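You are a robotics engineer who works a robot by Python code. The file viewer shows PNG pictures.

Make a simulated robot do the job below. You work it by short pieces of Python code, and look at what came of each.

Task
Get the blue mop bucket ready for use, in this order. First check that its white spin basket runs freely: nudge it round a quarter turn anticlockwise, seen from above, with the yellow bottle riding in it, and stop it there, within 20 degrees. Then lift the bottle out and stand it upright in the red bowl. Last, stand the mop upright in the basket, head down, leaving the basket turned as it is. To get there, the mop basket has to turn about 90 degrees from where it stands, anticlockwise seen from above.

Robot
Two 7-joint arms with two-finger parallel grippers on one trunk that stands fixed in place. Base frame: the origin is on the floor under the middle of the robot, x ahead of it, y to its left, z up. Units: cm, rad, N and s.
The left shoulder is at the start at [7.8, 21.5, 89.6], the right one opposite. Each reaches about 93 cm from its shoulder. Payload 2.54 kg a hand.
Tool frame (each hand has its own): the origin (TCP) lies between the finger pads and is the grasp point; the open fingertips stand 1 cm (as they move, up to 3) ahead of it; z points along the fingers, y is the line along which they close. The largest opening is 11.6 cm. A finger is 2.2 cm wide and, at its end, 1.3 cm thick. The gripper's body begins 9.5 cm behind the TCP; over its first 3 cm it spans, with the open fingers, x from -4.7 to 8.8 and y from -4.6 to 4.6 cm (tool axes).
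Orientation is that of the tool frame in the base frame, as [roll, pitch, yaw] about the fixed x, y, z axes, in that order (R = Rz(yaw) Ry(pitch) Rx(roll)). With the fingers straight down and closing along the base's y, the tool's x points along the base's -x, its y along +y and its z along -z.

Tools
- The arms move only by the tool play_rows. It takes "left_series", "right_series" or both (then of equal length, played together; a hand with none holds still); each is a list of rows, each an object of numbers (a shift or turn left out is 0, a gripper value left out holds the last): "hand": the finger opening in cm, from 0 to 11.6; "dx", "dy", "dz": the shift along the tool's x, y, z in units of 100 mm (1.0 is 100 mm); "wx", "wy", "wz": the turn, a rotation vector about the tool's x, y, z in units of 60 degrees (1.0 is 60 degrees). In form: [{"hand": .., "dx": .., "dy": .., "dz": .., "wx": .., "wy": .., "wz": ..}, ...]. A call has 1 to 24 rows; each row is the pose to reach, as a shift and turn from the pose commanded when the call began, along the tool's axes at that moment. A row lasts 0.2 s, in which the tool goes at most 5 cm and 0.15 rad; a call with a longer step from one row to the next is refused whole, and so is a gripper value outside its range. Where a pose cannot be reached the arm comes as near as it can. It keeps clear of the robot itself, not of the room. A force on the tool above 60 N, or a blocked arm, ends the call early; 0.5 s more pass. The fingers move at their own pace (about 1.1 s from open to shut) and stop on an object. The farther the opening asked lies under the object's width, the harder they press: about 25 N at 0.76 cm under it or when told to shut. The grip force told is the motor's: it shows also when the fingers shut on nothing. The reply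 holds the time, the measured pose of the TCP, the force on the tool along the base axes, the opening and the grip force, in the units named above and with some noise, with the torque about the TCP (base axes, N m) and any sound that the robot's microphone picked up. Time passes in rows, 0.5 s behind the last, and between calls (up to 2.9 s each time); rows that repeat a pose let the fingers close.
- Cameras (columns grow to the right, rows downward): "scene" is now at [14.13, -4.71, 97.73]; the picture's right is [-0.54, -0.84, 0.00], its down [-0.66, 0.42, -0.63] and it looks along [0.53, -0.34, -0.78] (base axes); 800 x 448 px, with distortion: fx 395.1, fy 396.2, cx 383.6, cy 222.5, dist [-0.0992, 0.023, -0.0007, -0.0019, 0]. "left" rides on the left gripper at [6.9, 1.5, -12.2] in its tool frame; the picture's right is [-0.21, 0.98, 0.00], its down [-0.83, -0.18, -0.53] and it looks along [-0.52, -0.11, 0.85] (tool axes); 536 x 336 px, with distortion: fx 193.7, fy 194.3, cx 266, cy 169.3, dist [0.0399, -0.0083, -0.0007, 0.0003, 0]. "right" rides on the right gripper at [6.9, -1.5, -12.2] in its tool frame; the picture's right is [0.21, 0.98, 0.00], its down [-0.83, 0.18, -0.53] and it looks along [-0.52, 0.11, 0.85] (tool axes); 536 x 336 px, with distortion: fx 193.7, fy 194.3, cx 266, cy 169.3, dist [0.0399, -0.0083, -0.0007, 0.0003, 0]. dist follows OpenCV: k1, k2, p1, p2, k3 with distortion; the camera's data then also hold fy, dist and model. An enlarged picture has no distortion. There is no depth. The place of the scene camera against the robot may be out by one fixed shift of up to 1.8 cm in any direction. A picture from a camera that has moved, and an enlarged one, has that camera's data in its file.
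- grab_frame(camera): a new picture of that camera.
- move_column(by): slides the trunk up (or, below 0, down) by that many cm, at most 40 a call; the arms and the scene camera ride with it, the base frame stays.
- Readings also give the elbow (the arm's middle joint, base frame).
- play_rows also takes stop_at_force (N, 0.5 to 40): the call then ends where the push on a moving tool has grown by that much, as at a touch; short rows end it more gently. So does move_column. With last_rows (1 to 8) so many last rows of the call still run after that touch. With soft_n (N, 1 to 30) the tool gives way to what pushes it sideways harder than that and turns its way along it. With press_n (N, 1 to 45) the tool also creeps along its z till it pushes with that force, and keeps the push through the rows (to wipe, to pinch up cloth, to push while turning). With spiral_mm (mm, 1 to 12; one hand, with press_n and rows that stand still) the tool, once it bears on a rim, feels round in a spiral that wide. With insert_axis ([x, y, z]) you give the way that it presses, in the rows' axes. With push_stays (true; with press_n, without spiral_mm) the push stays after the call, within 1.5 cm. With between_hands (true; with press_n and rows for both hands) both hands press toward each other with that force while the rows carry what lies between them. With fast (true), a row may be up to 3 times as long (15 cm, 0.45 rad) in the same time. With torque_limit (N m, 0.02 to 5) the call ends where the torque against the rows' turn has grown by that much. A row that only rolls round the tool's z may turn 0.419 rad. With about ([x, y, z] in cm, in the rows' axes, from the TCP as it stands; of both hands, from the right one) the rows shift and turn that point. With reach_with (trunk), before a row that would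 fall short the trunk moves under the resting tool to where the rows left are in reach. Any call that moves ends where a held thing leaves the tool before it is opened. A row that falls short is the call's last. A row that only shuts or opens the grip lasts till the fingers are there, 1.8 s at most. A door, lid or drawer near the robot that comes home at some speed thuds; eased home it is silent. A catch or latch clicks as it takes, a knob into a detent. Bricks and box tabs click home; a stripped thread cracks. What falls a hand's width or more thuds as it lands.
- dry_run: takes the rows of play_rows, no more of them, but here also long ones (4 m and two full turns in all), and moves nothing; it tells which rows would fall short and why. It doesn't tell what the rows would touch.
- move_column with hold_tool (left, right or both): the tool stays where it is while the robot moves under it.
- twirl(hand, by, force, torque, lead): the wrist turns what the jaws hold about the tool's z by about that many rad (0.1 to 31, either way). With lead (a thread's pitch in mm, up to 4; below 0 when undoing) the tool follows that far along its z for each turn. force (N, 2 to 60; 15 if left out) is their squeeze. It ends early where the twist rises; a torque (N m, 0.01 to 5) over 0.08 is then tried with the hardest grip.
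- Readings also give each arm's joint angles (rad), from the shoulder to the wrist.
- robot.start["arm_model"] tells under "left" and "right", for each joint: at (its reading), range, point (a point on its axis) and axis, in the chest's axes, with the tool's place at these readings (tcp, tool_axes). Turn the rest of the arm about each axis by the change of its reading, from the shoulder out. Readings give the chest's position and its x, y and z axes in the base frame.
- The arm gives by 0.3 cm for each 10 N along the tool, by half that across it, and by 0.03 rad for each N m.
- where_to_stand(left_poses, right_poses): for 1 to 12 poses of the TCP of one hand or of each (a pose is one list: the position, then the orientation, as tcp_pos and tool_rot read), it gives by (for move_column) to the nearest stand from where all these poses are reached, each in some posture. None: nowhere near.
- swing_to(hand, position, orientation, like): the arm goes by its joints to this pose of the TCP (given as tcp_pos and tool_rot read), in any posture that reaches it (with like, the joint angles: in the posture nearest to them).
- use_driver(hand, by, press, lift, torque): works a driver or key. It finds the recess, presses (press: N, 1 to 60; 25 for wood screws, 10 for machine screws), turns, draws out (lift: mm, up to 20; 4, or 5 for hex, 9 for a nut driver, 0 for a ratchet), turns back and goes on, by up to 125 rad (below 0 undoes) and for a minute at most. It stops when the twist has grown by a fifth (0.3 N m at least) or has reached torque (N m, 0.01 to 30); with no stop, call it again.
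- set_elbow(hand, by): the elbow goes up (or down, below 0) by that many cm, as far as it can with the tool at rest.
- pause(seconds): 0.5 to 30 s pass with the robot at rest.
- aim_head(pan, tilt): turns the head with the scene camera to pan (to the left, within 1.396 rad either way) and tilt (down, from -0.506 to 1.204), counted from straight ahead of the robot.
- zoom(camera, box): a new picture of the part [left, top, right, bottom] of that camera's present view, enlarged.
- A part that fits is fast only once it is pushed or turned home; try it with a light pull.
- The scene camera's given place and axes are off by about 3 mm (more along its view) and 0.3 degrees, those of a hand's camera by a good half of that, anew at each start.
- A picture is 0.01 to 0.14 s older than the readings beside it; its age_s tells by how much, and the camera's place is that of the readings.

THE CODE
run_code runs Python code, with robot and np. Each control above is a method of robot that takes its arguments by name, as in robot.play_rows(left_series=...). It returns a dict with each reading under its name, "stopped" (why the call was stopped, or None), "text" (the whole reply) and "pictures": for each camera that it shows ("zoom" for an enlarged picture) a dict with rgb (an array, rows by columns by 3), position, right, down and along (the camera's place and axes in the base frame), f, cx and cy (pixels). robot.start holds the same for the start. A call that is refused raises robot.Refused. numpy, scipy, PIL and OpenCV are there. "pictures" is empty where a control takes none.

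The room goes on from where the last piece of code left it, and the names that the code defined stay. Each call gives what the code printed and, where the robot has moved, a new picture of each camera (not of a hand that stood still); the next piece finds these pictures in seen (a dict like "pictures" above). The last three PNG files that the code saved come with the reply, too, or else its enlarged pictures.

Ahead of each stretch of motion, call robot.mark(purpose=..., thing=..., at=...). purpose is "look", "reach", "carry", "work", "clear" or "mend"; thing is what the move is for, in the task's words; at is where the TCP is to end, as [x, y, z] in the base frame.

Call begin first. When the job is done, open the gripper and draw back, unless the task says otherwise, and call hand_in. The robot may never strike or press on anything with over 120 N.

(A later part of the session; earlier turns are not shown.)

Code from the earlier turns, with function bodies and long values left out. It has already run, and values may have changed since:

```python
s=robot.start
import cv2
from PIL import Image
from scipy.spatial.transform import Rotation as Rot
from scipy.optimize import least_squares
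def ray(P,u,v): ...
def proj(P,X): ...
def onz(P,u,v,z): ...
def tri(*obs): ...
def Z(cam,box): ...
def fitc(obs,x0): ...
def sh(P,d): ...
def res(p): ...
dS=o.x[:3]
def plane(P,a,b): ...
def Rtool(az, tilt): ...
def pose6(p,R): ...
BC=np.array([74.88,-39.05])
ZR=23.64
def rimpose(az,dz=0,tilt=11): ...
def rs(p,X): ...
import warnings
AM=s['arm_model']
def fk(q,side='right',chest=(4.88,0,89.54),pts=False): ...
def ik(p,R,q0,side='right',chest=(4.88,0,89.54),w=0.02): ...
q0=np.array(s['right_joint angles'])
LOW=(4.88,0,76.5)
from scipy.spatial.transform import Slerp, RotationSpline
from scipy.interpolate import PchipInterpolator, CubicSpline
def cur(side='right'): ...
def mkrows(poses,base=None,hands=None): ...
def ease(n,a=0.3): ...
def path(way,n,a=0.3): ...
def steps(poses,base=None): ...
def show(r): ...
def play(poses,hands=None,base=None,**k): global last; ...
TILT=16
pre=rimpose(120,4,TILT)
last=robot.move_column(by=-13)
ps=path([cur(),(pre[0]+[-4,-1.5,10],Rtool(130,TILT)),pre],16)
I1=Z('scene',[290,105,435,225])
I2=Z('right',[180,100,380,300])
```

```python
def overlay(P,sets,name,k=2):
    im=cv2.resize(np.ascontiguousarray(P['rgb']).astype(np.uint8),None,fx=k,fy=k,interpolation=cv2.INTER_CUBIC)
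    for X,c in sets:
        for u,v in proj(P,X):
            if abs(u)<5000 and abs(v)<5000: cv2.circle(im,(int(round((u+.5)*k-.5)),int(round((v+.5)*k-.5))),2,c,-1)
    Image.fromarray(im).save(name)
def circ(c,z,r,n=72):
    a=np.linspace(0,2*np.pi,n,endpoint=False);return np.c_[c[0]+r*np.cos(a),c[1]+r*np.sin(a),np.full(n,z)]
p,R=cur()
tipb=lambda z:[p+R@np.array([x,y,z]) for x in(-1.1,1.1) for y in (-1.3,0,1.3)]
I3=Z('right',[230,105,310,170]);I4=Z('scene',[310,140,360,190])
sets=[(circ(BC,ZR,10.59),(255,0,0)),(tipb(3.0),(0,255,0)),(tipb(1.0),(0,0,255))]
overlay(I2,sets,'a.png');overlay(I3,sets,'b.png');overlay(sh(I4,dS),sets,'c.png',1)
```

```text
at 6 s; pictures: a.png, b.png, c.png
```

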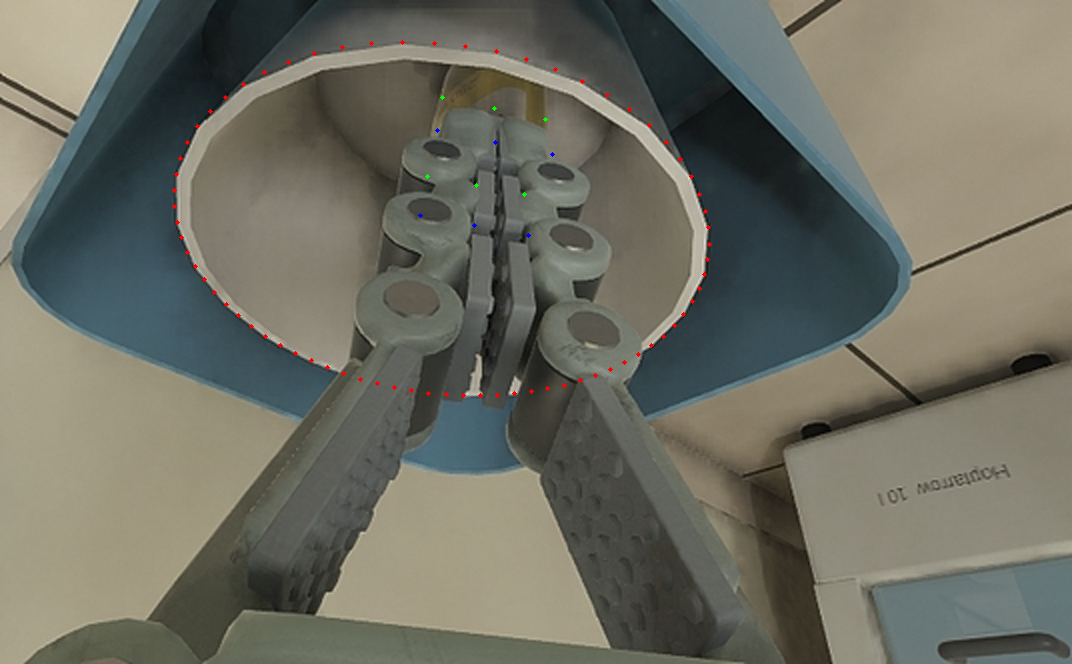

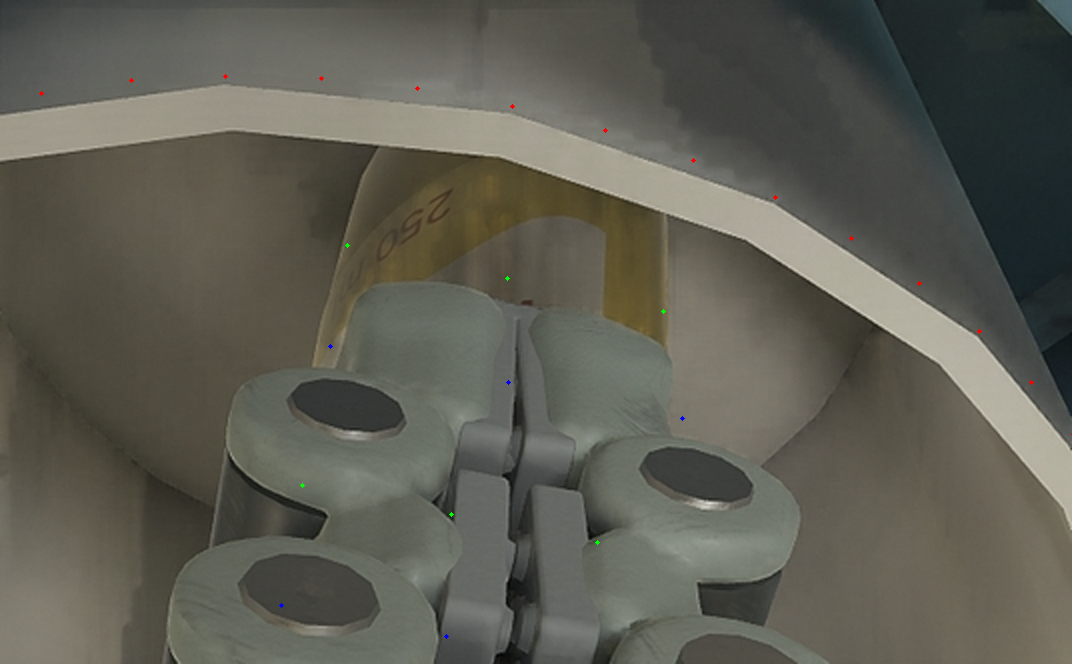

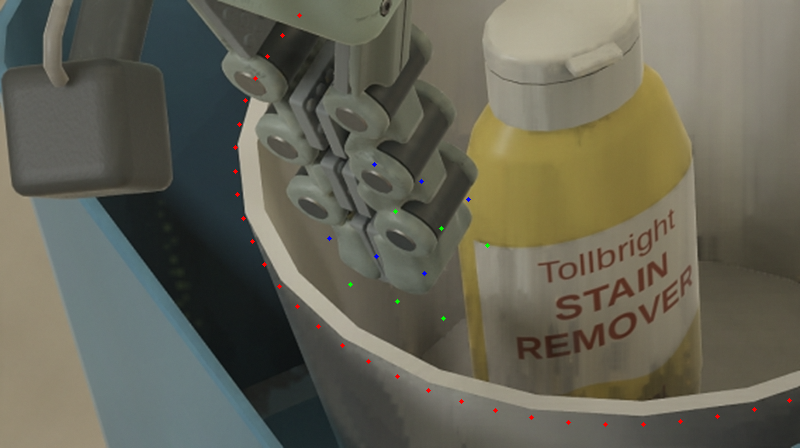

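```python
RR=10.35
dzs=[3.6,3.1,2.6,2.1,1.6,1.2,0.85,0.6,0.4]+list(np.arange(0.27,-1.3,-0.11))
dzs=dzs[:24]
play([rimpose(120,d,TILT) for d in dzs],stop_at_force=2.0)
p,R=cur();print('dz',p[2]-rimpose(120,0,TILT)[0][2])
J1=Z('right',[150,80,400,290]);J2=Z('scene',[290,105,435,225])
```

```text
stopped: stopped in row 20 (right hand): the force on the tool changed by as much as was asked; the commanded pose now lies on the row's line, as far along as the tool got
time: 10.2
right_tcp_pos: [69.32, -29.35, 26.04]
right_tool_rot: [3.132, 0.283, 2.092]
right_wrist_force: [-0.6, 1.4, 0.7]
right_moment: [0.03, 0.0, 0.0]
right_finger_gap: 0.02
right_grip_force: 19.4
right_joint angles: [0.904, 0.393, -1.005, 0.846, 0.656, -1.307, 1.461]
right_elbow: [34.49, -33.13, 56.81]
right joints allow a turn about the tool's z of: [2.094, -4.538]
trunk travel left (down, up): [-0.2, 28.7]
chest position: [4.78, 0.04, 76.41]
head pan, tilt: [-0.571, 0.894]
stopped in row 20 (right hand): the force on the tool changed by as much as was asked; the commanded pose now lies on the row's line, as far along as the tool got
dz -0.4837850878149581
at 10 s; pictures: scene, right, 065_zoom.png, 066_zoom.png
```

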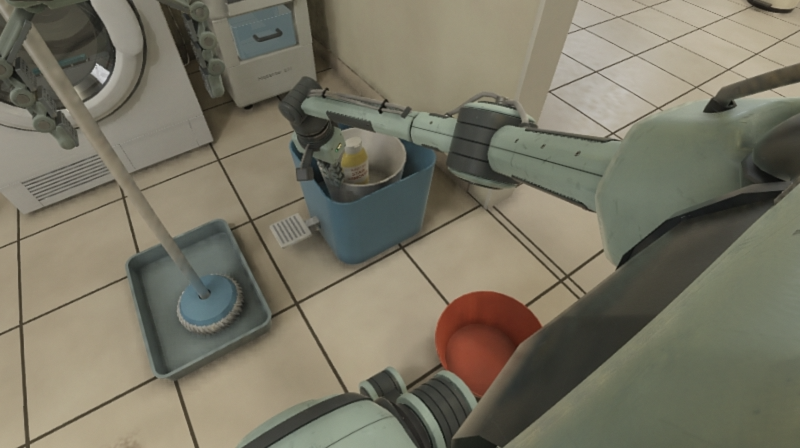

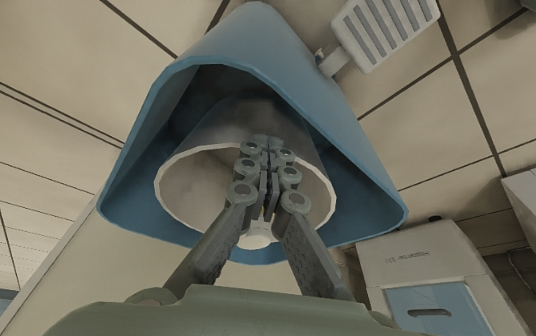

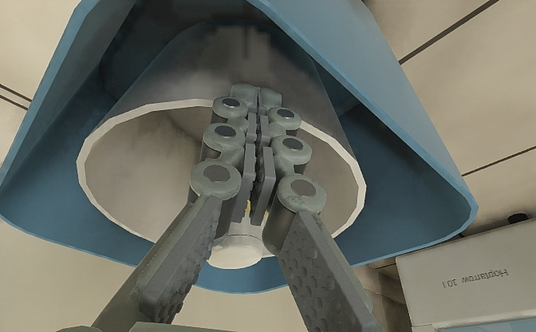

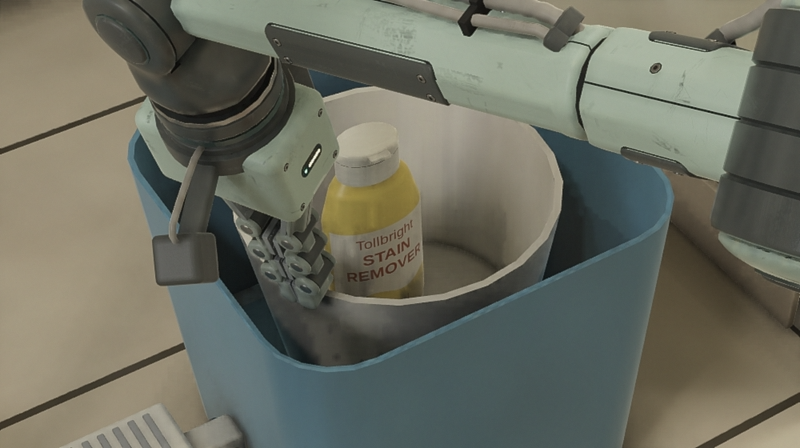

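```python
robot.mark(purpose='work',thing='white spin basket',at=[float(v) for v in rimpose(210,-0.48,TILT)[0]])
base=rimpose(120,-0.48,TILT)
ps=[rimpose(120+90*t,-0.48,TILT) for t in np.r_[0,0,ease(22,0.25)]]
print(steps(ps,base))
play(ps,base=base,press_n=4)
p,R=cur();print('err',p-rimpose(210,-0.48,TILT)[0])
K1=Z('right',[150,80,400,290]);K2=Z('scene',[290,105,435,225])
```

```text
(np.float64(1.06), 0.095)
stopped: None
time: 15.3
right_tcp_pos: [65.39, -44.85, 26.1]
right_tool_rot: [-3.138, 0.29, -2.622]
right_wrist_force: [-0.4, -0.9, 4.5]
right_moment: [0.03, 0.02, -0.02]
right_finger_gap: 0.02
right_grip_force: 19.5
right_joint angles: [0.815, 0.784, -0.956, 0.848, 1.335, -1.021, -0.628]
right_elbow: [27.81, -44.98, 59.68]
right joints allow a turn about the tool's z of: [3.665, -2.269]
trunk travel left (down, up): [-0.2, 28.7]
chest position: [4.76, 0.06, 76.42]
head pan, tilt: [-0.571, 0.894]
err [ 0.19 -0.21  0.06]
at 15 s; pictures: scene, right, 069_zoom.png, 070_zoom.png
```

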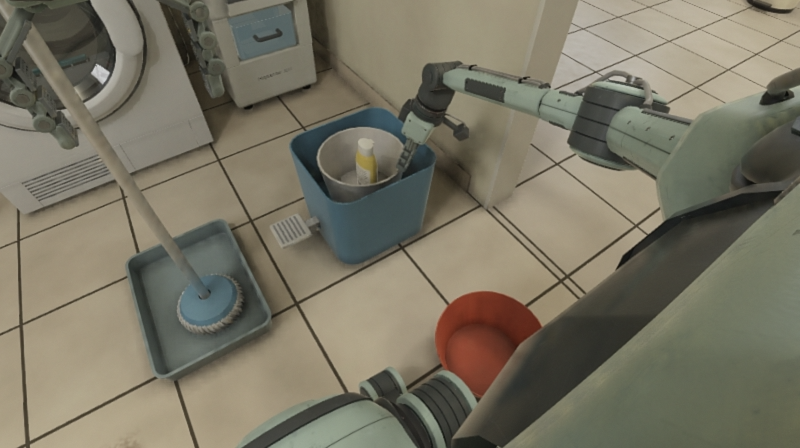

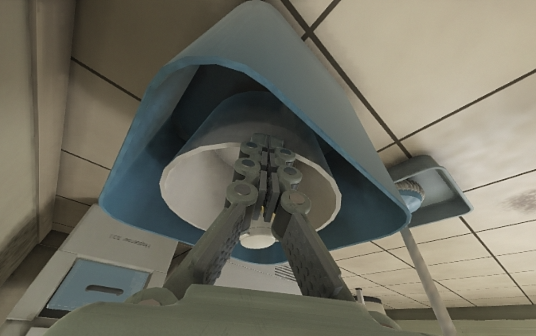

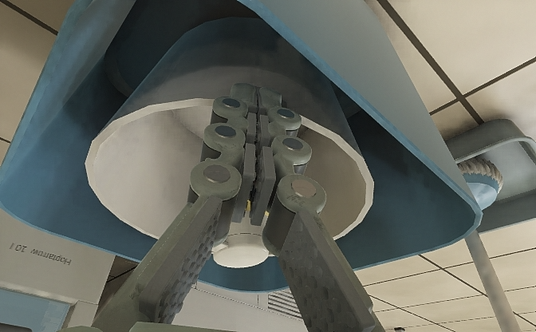

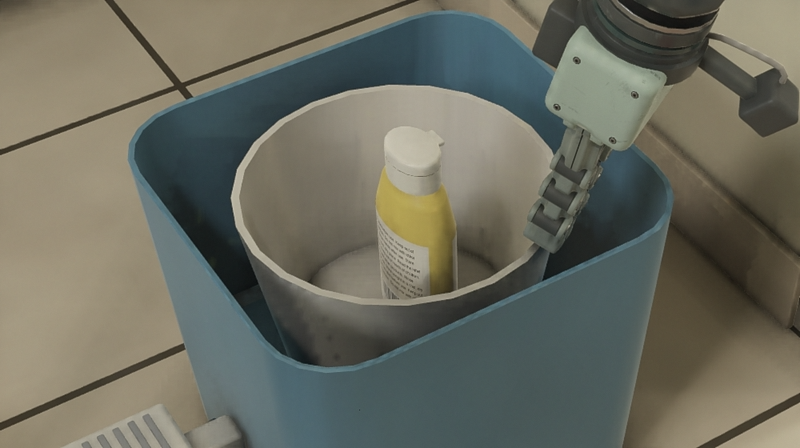

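```python
K3=Z('scene',[345,130,390,165])
def ang(v): return np.degrees(np.arctan2(v[1],v[0]))
c0=onz(sh(I1,dS),365,141,28.3);t0=onz(sh(I1,dS),379,158,28.1)
c1=onz(sh(K2,dS),412,144,28.3);t1=onz(sh(K2,dS),437,138,28.1)
print(c0,c1,ang(t0-c0),ang(t1-c1),ang(c0[:2]-BC),ang(c1[:2]-BC))
v0=[(232,195),(236,226),(257,256),(293,282),(340,299),(394,305),(448,298),(495,280),(533,253),(556,221),(563,187)]
v1=[(231,196),(237,230),(261,260),(298,285),(346,301),(402,305),(455,297),(501,277)]
print([round(ang(onz(sh(I1,dS),u,v,ZR)[:2]-BC)%15,1) for u,v in v0])
print([round(ang(onz(sh(K2,dS),u,v,ZR)[:2]-BC)%15,1) for u,v in v1])
K4=Z('scene',[312,120,412,200])
```

```text
[ 74.95 -37.06  28.3 ] [ 73.22 -39.35  28.3 ] -178.76395226999745 -94.55708263964468 88.102853375394 -169.75744268088476
[np.float64(0.8), np.float64(1.8), np.float64(3.8), np.float64(6.9), np.float64(10.0), np.float64(13.2), np.float64(1.4), np.float64(4.2), np.float64(7.5), np.float64(10.3), np.float64(12.8)]
[np.float64(1.0), np.float64(3.5), np.float64(5.9), np.float64(9.0), np.float64(12.1), np.float64(0.9), np.float64(3.8), np.float64(6.8)]
at 15 s; pictures: 072_zoom.png, 073_zoom.png
```

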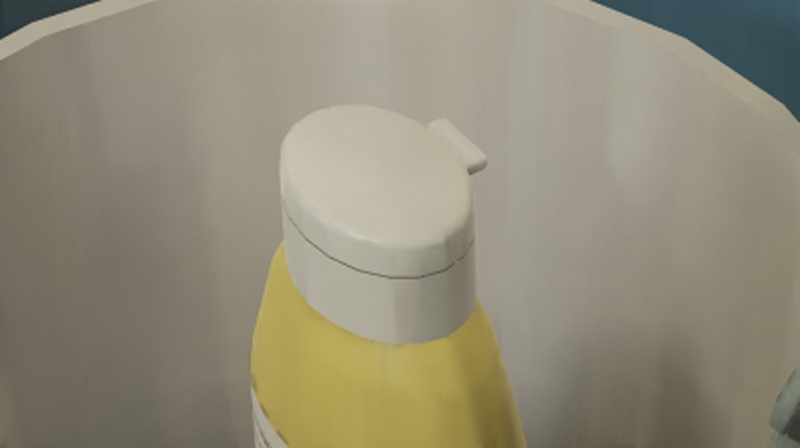

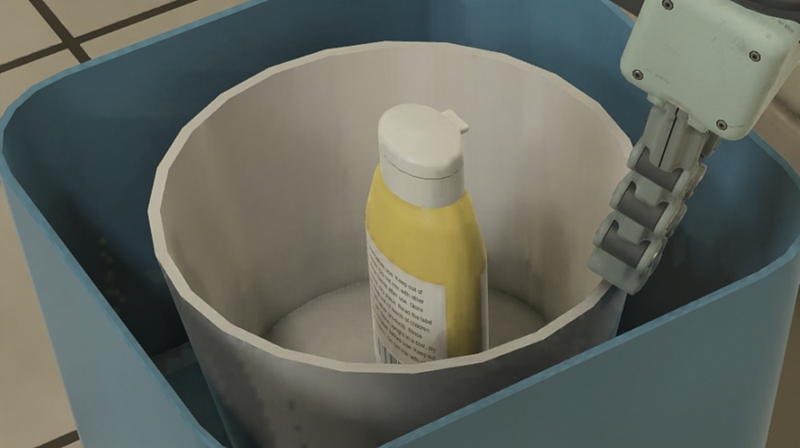

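```python
RG=Rtool(181,26);PG=np.array([72.6,-39.2,23.0]);PRE=PG-10*RG[:,2]
p,R=cur()
ps=path([(p,R),(p+[-0.1,-0.05,3.0],R),(PRE,RG)],11,0.35);print(steps(ps));print(np.array([x[0] for x in ps]))
BOWL=np.array([26.6,-40.15])
chk=[(PG,RG),(PG+[0,0,19],RG),(np.array([50,-40,42.]),RG),(np.r_[BOWL,26],RG),(np.r_[BOWL,11.5],RG)]
d=robot.dry_run(right_series=mkrows(ps+chk))['text'];print(d)
if d.startswith('every row'):
    robot.mark(purpose='reach',thing='yellow bottle',at=[float(v) for v in PG])
    play(ps,hands=[None]*4+[8.0]*7)
    M1=Z('right',[170,70,370,250]);M2=Z('scene',[290,105,435,225])
```

```text
(np.float64(1.39), 0.086)
[[ 65.37 -44.87  26.53]
 [ 65.32 -44.89  27.88]
 [ 65.29 -44.9   29.22]
 [ 65.37 -44.73  30.02]
 [ 65.61 -44.24  30.73]
 [ 66.   -43.44  31.28]
 [ 66.55 -42.36  31.67]
 [ 67.19 -41.15  31.89]
 [ 67.73 -40.15  31.97]
 [ 68.09 -39.5   31.99]
 [ 68.22 -39.28  31.99]]
every row is in reach
stopped: None
time: 17.8
right_tcp_pos: [68.16, -38.93, 31.8]
right_tool_rot: [3.139, 0.449, -3.118]
right_wrist_force: [0.5, -0.3, 0.0]
right_moment: [-0.01, -0.02, -0.01]
right_finger_gap: 8.0
right_grip_force: 0.2
right_joint angles: [0.761, 0.85, -0.932, 1.255, 0.969, -0.963, 0.305]
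right_elbow: [25.54, -46.87, 59.76]
right joints allow a turn about the tool's z of: [4.363, -3.491]
trunk travel left (down, up): [-0.2, 28.7]
chest position: [4.78, 0.04, 76.42]
head pan, tilt: [-0.571, 0.894]
at 18 s; pictures: scene, right, 076_zoom.png, 077_zoom.png
```

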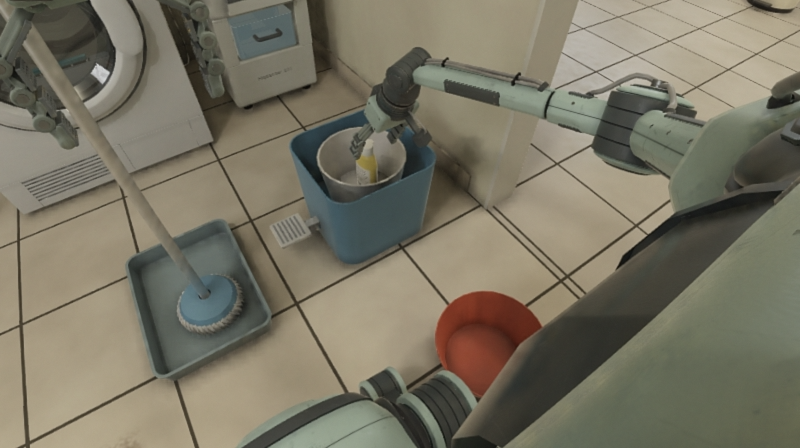

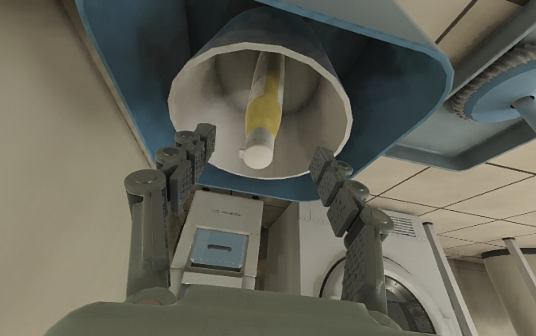

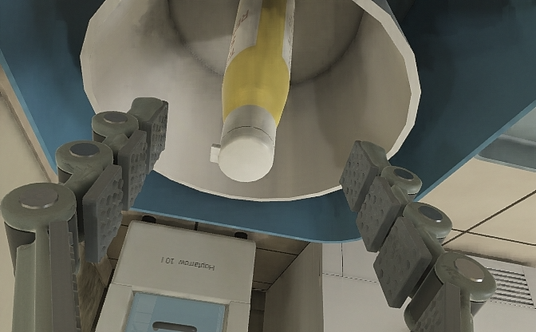

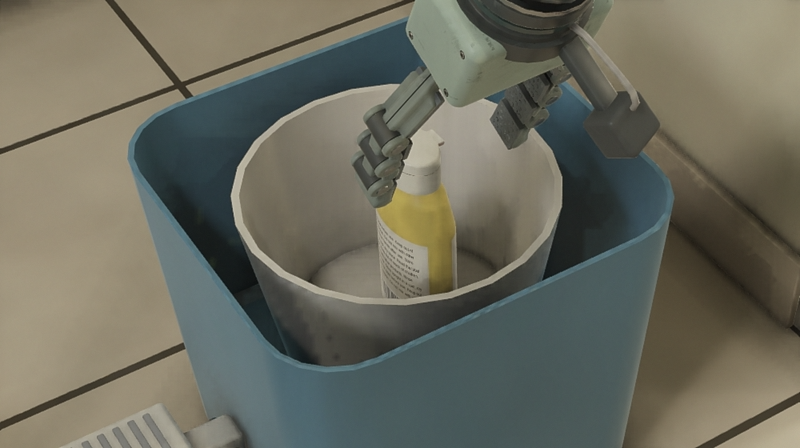

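```python
M3=Z('right',[225,115,295,180]);M4=Z('right',[215,35,315,175])
c=onz(M1,246,160,28.3);print(c,tri((M1,246,160),(sh(K2,dS),412,144)))
def ell(c,z,a,b,yaw,n=40):
    t=np.linspace(0,2*np.pi,n,endpoint=False);Q=Rot.from_euler('z',yaw,degrees=True).apply(np.c_[a*np.cos(t),b*np.sin(t),0*t]);return Q+[c[0],c[1],z]
sets=[(ell(c,28.3,2.05,1.5,2),(255,0,0)),(ell(c,23,3.35,1.95,2),(0,0,255)),(ell(c,11.2,3.35,1.95,2),(0,255,0)),(circ(BC,ZR,10.52),(255,0,0))]
overlay(M3,sets,'a.png');overlay(M4,sets,'b.png');overlay(sh(K4,dS),sets,'c.png',1)
```

```text
[ 72.51 -39.12  28.3 ] (array([ 72.87, -39.16,  28.32]), [0.24, 0.24])
at 18 s; pictures: a.png, b.png, c.png
```

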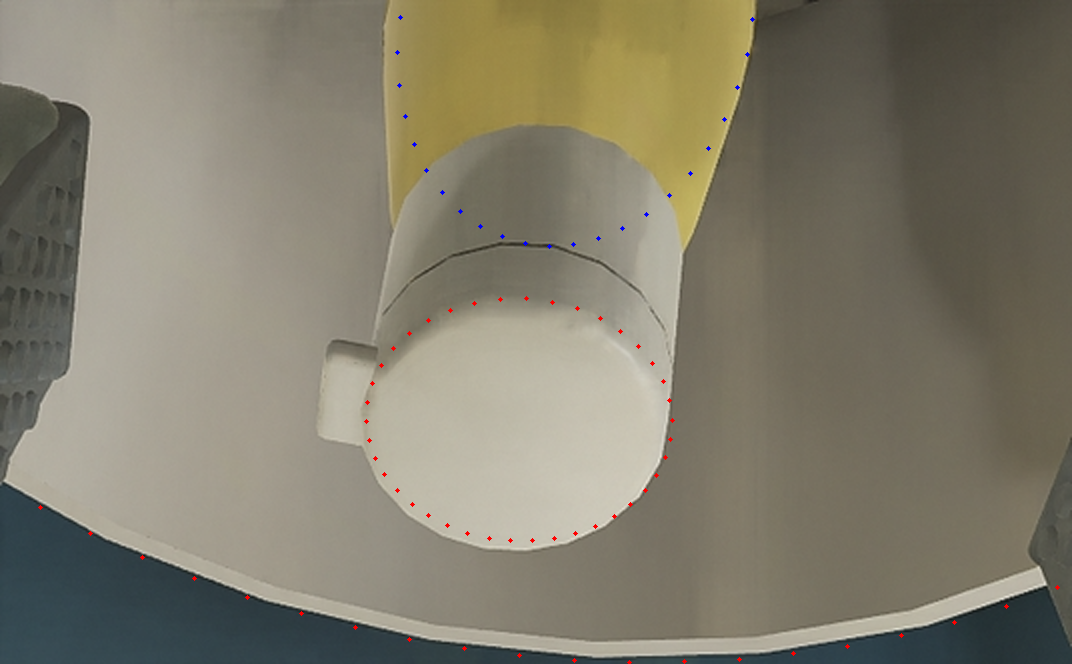

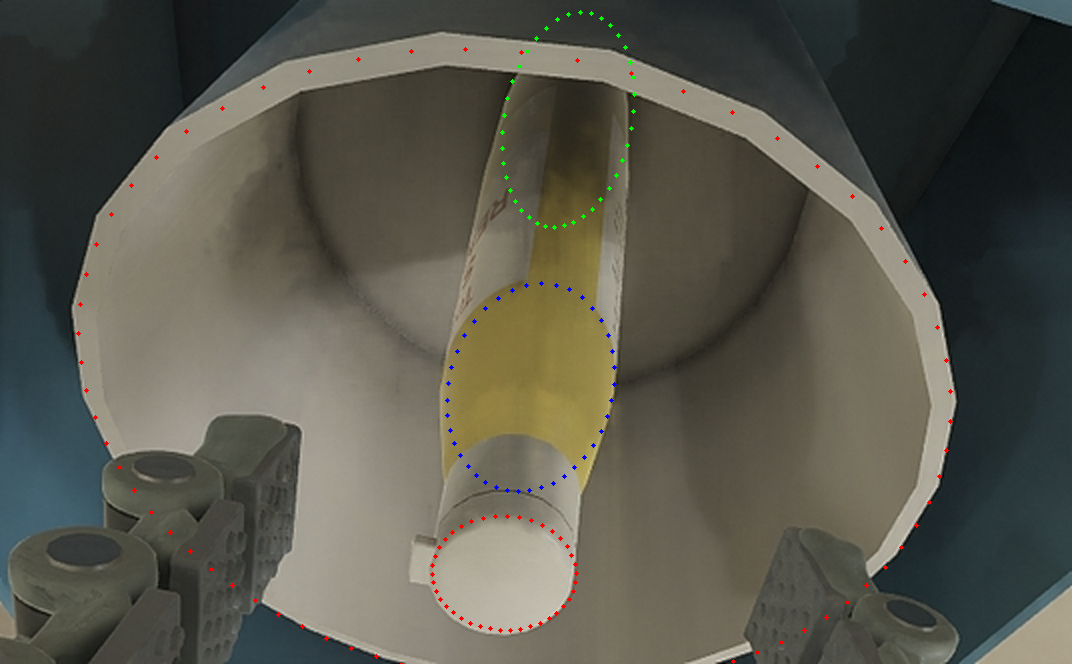

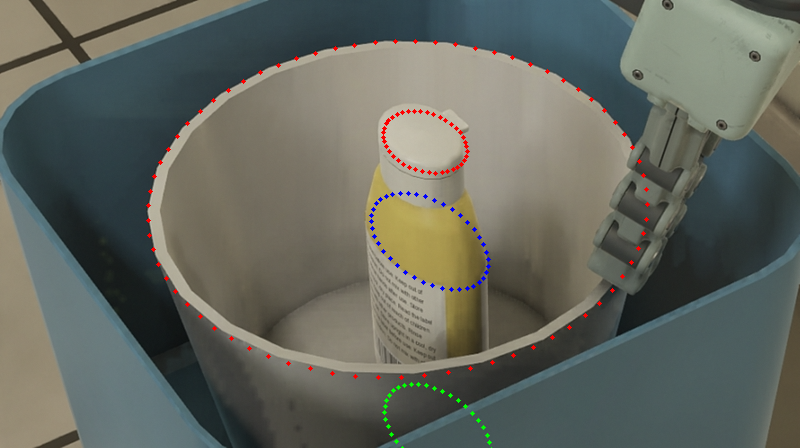

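```python
RG=Rtool(181.5,26);PG=np.array([72.45,-39.23,22.6])
ps=path([cur(),(PG,RG)],8,0.35);print(steps(ps))
d=robot.dry_run(right_series=mkrows(ps))['text'];print(d)
if d.startswith('every row'):
    play(ps+[ps[-1]]*2,hands=[8]*5+[7,6.2,5.6]+[5.0,3.2])
    N1=Z('right',[130,60,400,290]);N2=Z('scene',[290,105,435,225])
```

```text
(np.float64(1.95), 0.001)
every row is in reach
stopped: None
time: 20.7
right_tcp_pos: [72.38, -39.3, 22.41]
right_tool_rot: [-3.132, 0.454, -3.11]
right_wrist_force: [-0.2, -0.5, 0.1]
right_mean force: [0.23, 0.32, 0.4]
right_moment: [-0.06, 0.03, -0.03]
right_finger_gap: 3.85
right_grip_force: 19.6
right_joint angles: [0.819, 0.574, -0.962, 0.716, 1.031, -0.75, 0.028]
right_elbow: [30.77, -39.12, 56.92]
right joints allow a turn about the tool's z of: [3.142, -3.142]
trunk travel left (down, up): [-0.2, 28.7]
chest position: [4.75, -0.02, 76.64]
head pan, tilt: [-0.571, 0.894]
at 21 s; pictures: scene, right, 083_zoom.png, 084_zoom.png
```

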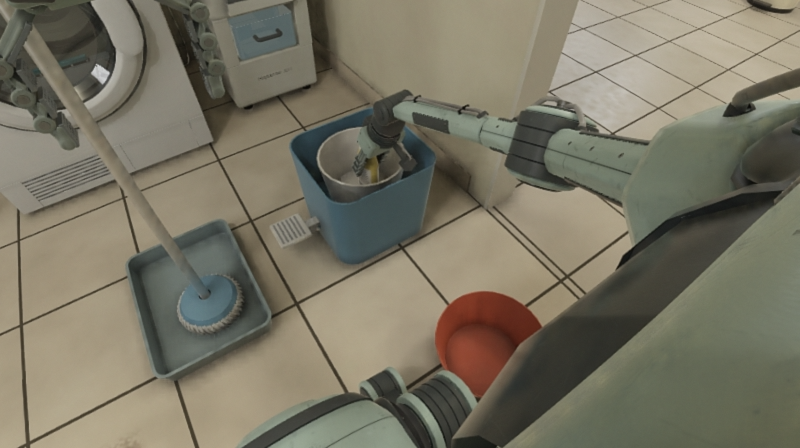

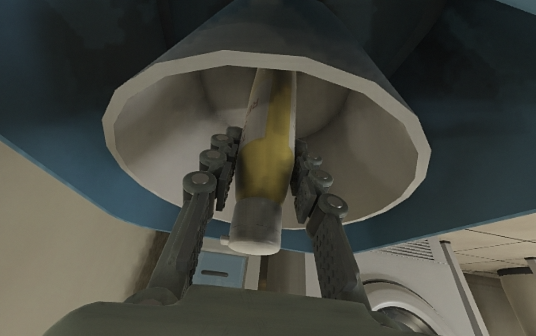

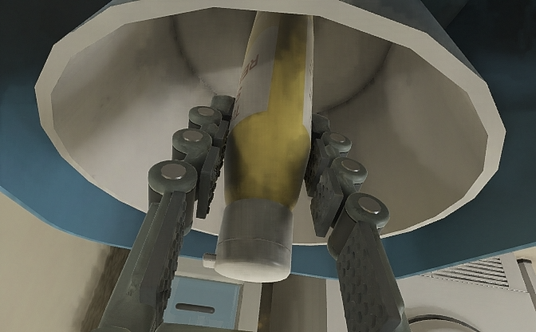

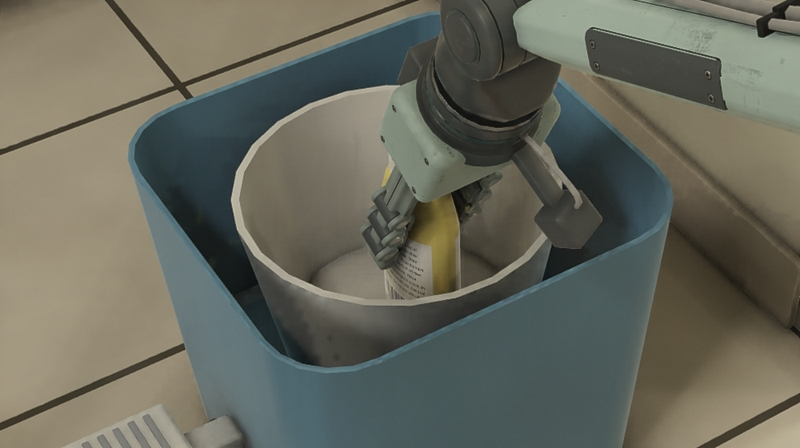

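```python
p,R=cur();RH=R.copy();ZG=p[2]
PB=np.r_[BOWL[0]-0.3,BOWL[1]]
way=[(p,R),(p+[0,0,12.5],R),(np.array([69.5,-39.4,40.5]),R),(np.array([56,-39.7,41.]),R),(np.array([38,-40,34.]),R),(np.r_[PB+[1.2,0],24.5],R),(np.r_[PB,14.5],R)]
ps=path(way,24,0.22);print(steps(ps));print(np.array([x[0] for x in ps]).T)
d=robot.dry_run(right_series=mkrows(ps))['text'];print(d)
if d.startswith('every row'):
    robot.mark(purpose='carry',thing='yellow bottle into the red bowl',at=[float(PB[0]),float(PB[1]),11.6])
    play(ps)
    O1=Z('right',[130,0,400,290]);O2=Z('scene',[290,105,435,225]);O3=Z('scene',[400,260,580,420])
```

```text
(np.float64(4.55), 0.0)
[[ 72.38  72.38  72.38  72.38  72.38  72.24  70.2   67.27  63.12  58.57
   54.48  50.53  46.63  42.86  39.28  35.8   32.09  28.99  27.41  26.81
   26.47  26.34  26.3   26.3 ]
 [-39.3  -39.3  -39.3  -39.3  -39.3  -39.31 -39.38 -39.46 -39.55 -39.65
  -39.73 -39.8  -39.86 -39.93 -39.98 -40.03 -40.09 -40.13 -40.15 -40.15
  -40.15 -40.15 -40.15 -40.15]
 [ 22.82  24.04  26.04  28.77  32.15  36.07  40.12  40.7   40.89  40.99
   40.92  40.12  38.65  36.77  34.75  32.69  30.19  27.28  24.11  20.99
   18.27  16.21  14.93  14.5 ]]
every row is in reach
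stopped: None
time: 25.8
right_tcp_pos: [26.39, -40.17, 14.61]
right_tool_rot: [-3.136, 0.455, -3.116]
right_wrist_force: [-0.3, 0.7, -2.6]
right_moment: [0.02, 0.05, 0.0]
right_finger_gap: 3.85
right_grip_force: 19.1
right_joint angles: [0.133, 1.311, -1.492, 1.812, -0.487, -0.541, 1.95]
right_elbow: [9.4, -54.7, 65.89]
right joints allow a turn about the tool's z of: [3.84, -5.411]
trunk travel left (down, up): [-0.2, 28.7]
chest position: [4.76, -0.03, 76.64]
head pan, tilt: [-0.571, 0.894]
at 26 s; pictures: scene, right, 088_zoom.png, 089_zoom.png, 090_zoom.png
```

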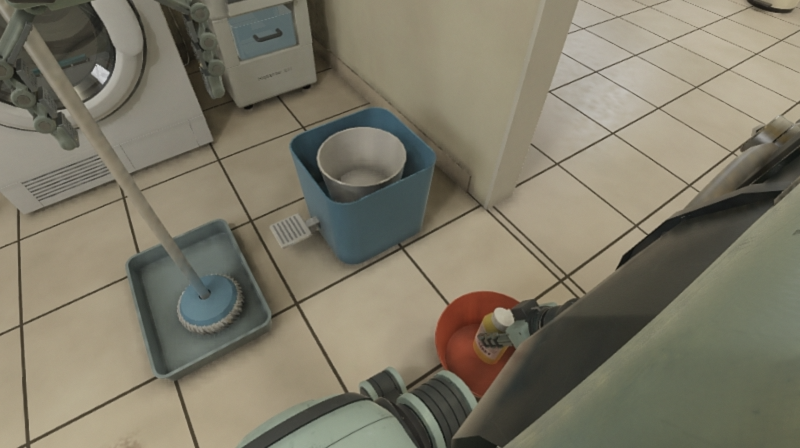

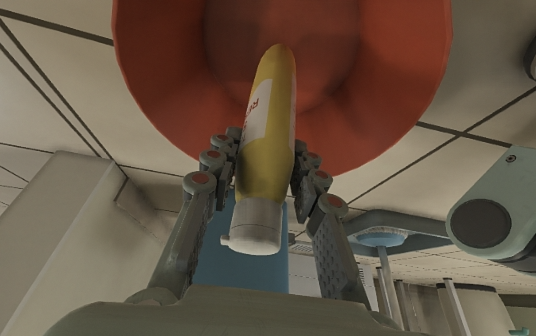

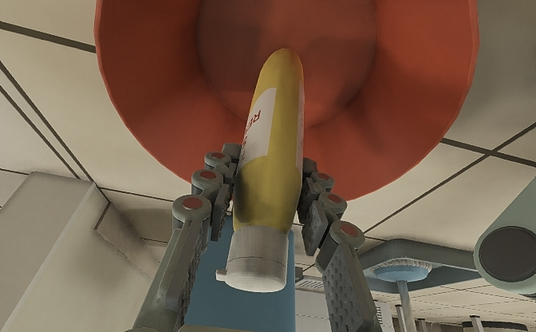

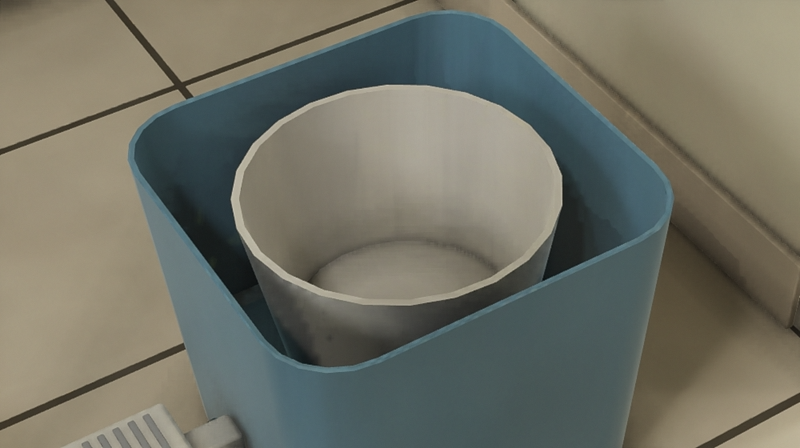

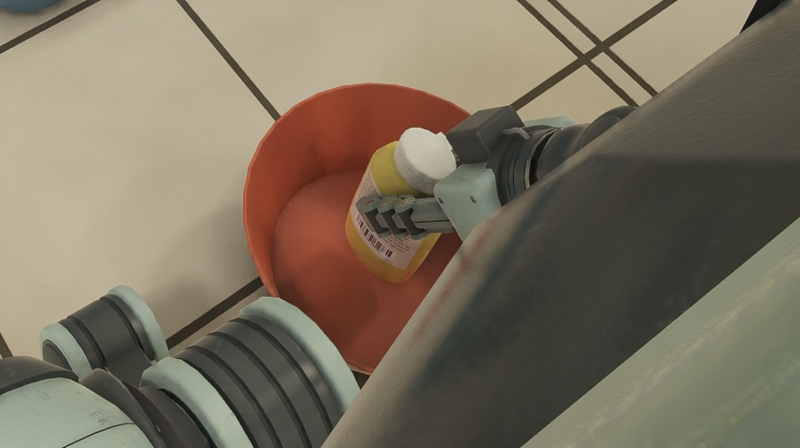

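```python
p,R=cur()
zs=[14.2,13.7,13.2,12.8,12.5,12.25]+list(np.arange(12.08,9.5,-0.14));zs=zs[:24]
play([(np.r_[p[:2],z],RG) for z in zs],stop_at_force=2.5)
P1=Z('right',[130,0,400,290])
```

```text
stopped: stopped in row 11 (right hand): the force on the tool changed by as much as was asked; the commanded pose now lies on the row's line, as far along as the tool got
time: 28.6
right_tcp_pos: [26.5, -40.25, 11.64]
right_tool_rot: [-3.137, 0.451, -3.115]
right_wrist_force: [-0.4, 0.0, -2.0]
right_moment: [-0.01, 0.03, -0.01]
right_finger_gap: 3.85
right_grip_force: 19.7
right_joint angles: [0.108, 1.234, -1.473, 1.705, -0.529, -0.515, 1.981]
right_elbow: [9.31, -53.87, 63.25]
right joints allow a turn about the tool's z of: [3.84, -5.411]
trunk travel left (down, up): [-0.3, 28.6]
chest position: [4.76, -0.03, 76.64]
head pan, tilt: [-0.571, 0.894]
stopped in row 11 (right hand): the force on the tool changed by as much as was asked; the commanded pose now lies on the row's line, as far along as the tool got
at 29 s; pictures: scene, right, 093_zoom.png
```

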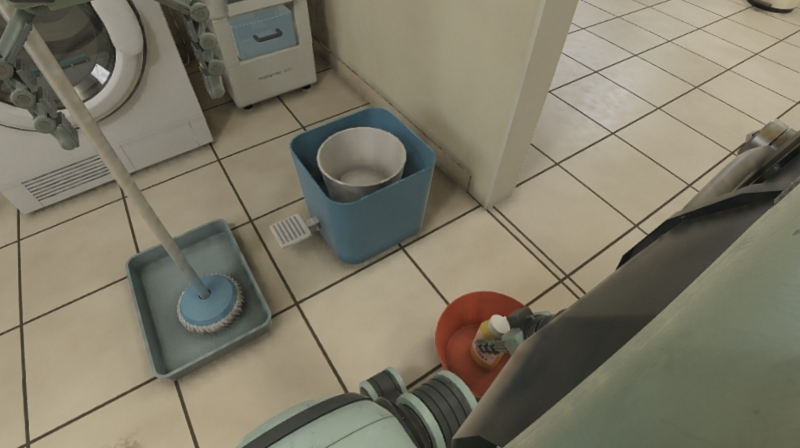

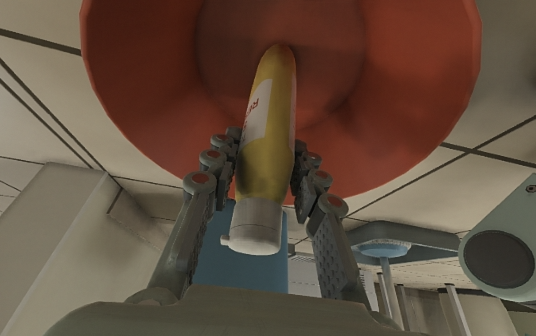

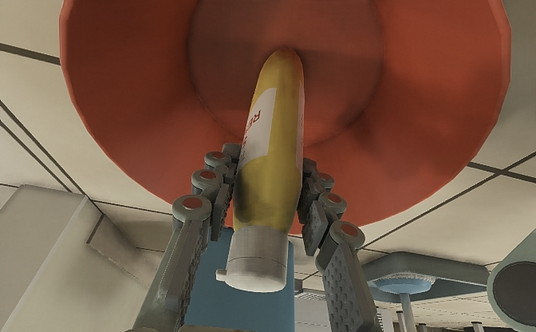

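```python
Q1=Z('left',[275,100,380,285]);Q2=Z('scene',[0,20,260,340])
MOP=np.array([71.2,6.25])
line=lambda c:[[c[0],c[1],z] for z in range(5,125,5)]
overlay(Q1,[(line(MOP),(255,0,0)),(circ(MOP,2,8),(0,255,0))],'a.png');overlay(sh(Q2,dS),[(line(MOP),(255,0,0)),(circ(MOP,2,8),(0,255,0))],'b.png');overlay(K1,[(line(MOP),(255,0,0)),(circ(MOP,2,8),(0,255,0))],'c.png')
p,R=cur()
RM=Rtool(238,75);RB=Rtool(195,75)
way=[(p-11*R[:,2],R),(np.array([27,-40,31.]),Rtool(184,36)),(np.array([45,-31,46.]),Rtool(200,62)),(np.array([56,-20,53.]),Rtool(215,75)),(np.r_[MOP,55]-10*RM[:,2],RM),(np.r_[MOP,55],RM),(np.r_[MOP,70],RM),(np.r_[MOP+[1,-10],85],Rtool(228,75)),(np.r_[BC,85],RB),(np.r_[BC,65],RB)]
print(robot.dry_run(right_series=mkrows(way))['text'])
q=np.array(last['right_joint angles']);ch=last['chest position']
for a,b in zip([(p,R)]+way,way):
    for pp,RR_ in path([a,b],6): q,e=ik(pp,RR_,q,chest=ch,w=0.3)
    P=fk(q,chest=ch,pts=True)[2];print(q,round(e,2),'elbow',P[3],'wrist',P[5])
print(last['left_tcp_pos'],last['left_elbow'])
```

```text
every row is in reach
[ 0.04  1.51 -1.5   2.06 -0.61 -0.62  2.05] 0.0 elbow [  8.07 -56.36  72.63] wrist [ 11.46 -40.48  42.69]
[ 0.09  1.72 -1.47  2.25 -0.78 -0.65  2.18] 0.0 elbow [  7.68 -56.44  79.83] wrist [ 13.22 -40.96  50.01]
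[ 0.32  1.7  -1.19  2.32 -0.86 -0.47  2.14] 0.0 elbow [  7.62 -56.47  79.44] wrist [ 25.5  -38.09  57.03]
[ 0.63  1.35 -1.12  2.15 -0.55 -0.2   1.75] 0.0 elbow [ 13.93 -55.32  69.63] wrist [ 37.4  -33.01  59.08]
[ 1.42  0.83 -1.74  1.72 -0.19  0.09  1.6 ] 0.0 elbow [ 32.53 -46.02  72.63] wrist [ 54.05 -21.19  63.67]
[ 1.37  0.55 -1.71  1.45 -0.19  0.08  1.59] 0.0 elbow [ 37.96 -38.08  70.09] wrist [ 59.16 -13.    61.08]
[ 1.83  0.55 -1.96  1.55 -0.04  0.09  1.82] 0.0 elbow [ 37.71 -38.32  83.72] wrist [ 59.16 -13.    76.08]
[ 2.33  0.62 -2.28  1.58  0.08  0.17  2.07] 0.0 elbow [ 29.89 -40.63  95.98] wrist [ 57.01 -20.61  91.08]
[ 2.57  1.03 -2.57  1.51 -0.99  0.22  3.  ] 0.03 elbow [ 19.46 -51.01  91.57] wrist [ 52.97 -44.95  91.08]
[ 2.1   1.14 -2.45  1.59 -0.96 -0.13  2.77] 0.0 elbow [ 22.15 -52.79  83.3 ] wrist [ 52.95 -44.91  71.08]
[47.99, -3.02, 65.78] [41.75, 29.6, 80.45]
at 29 s; pictures: scene, a.png, b.png, c.png
```

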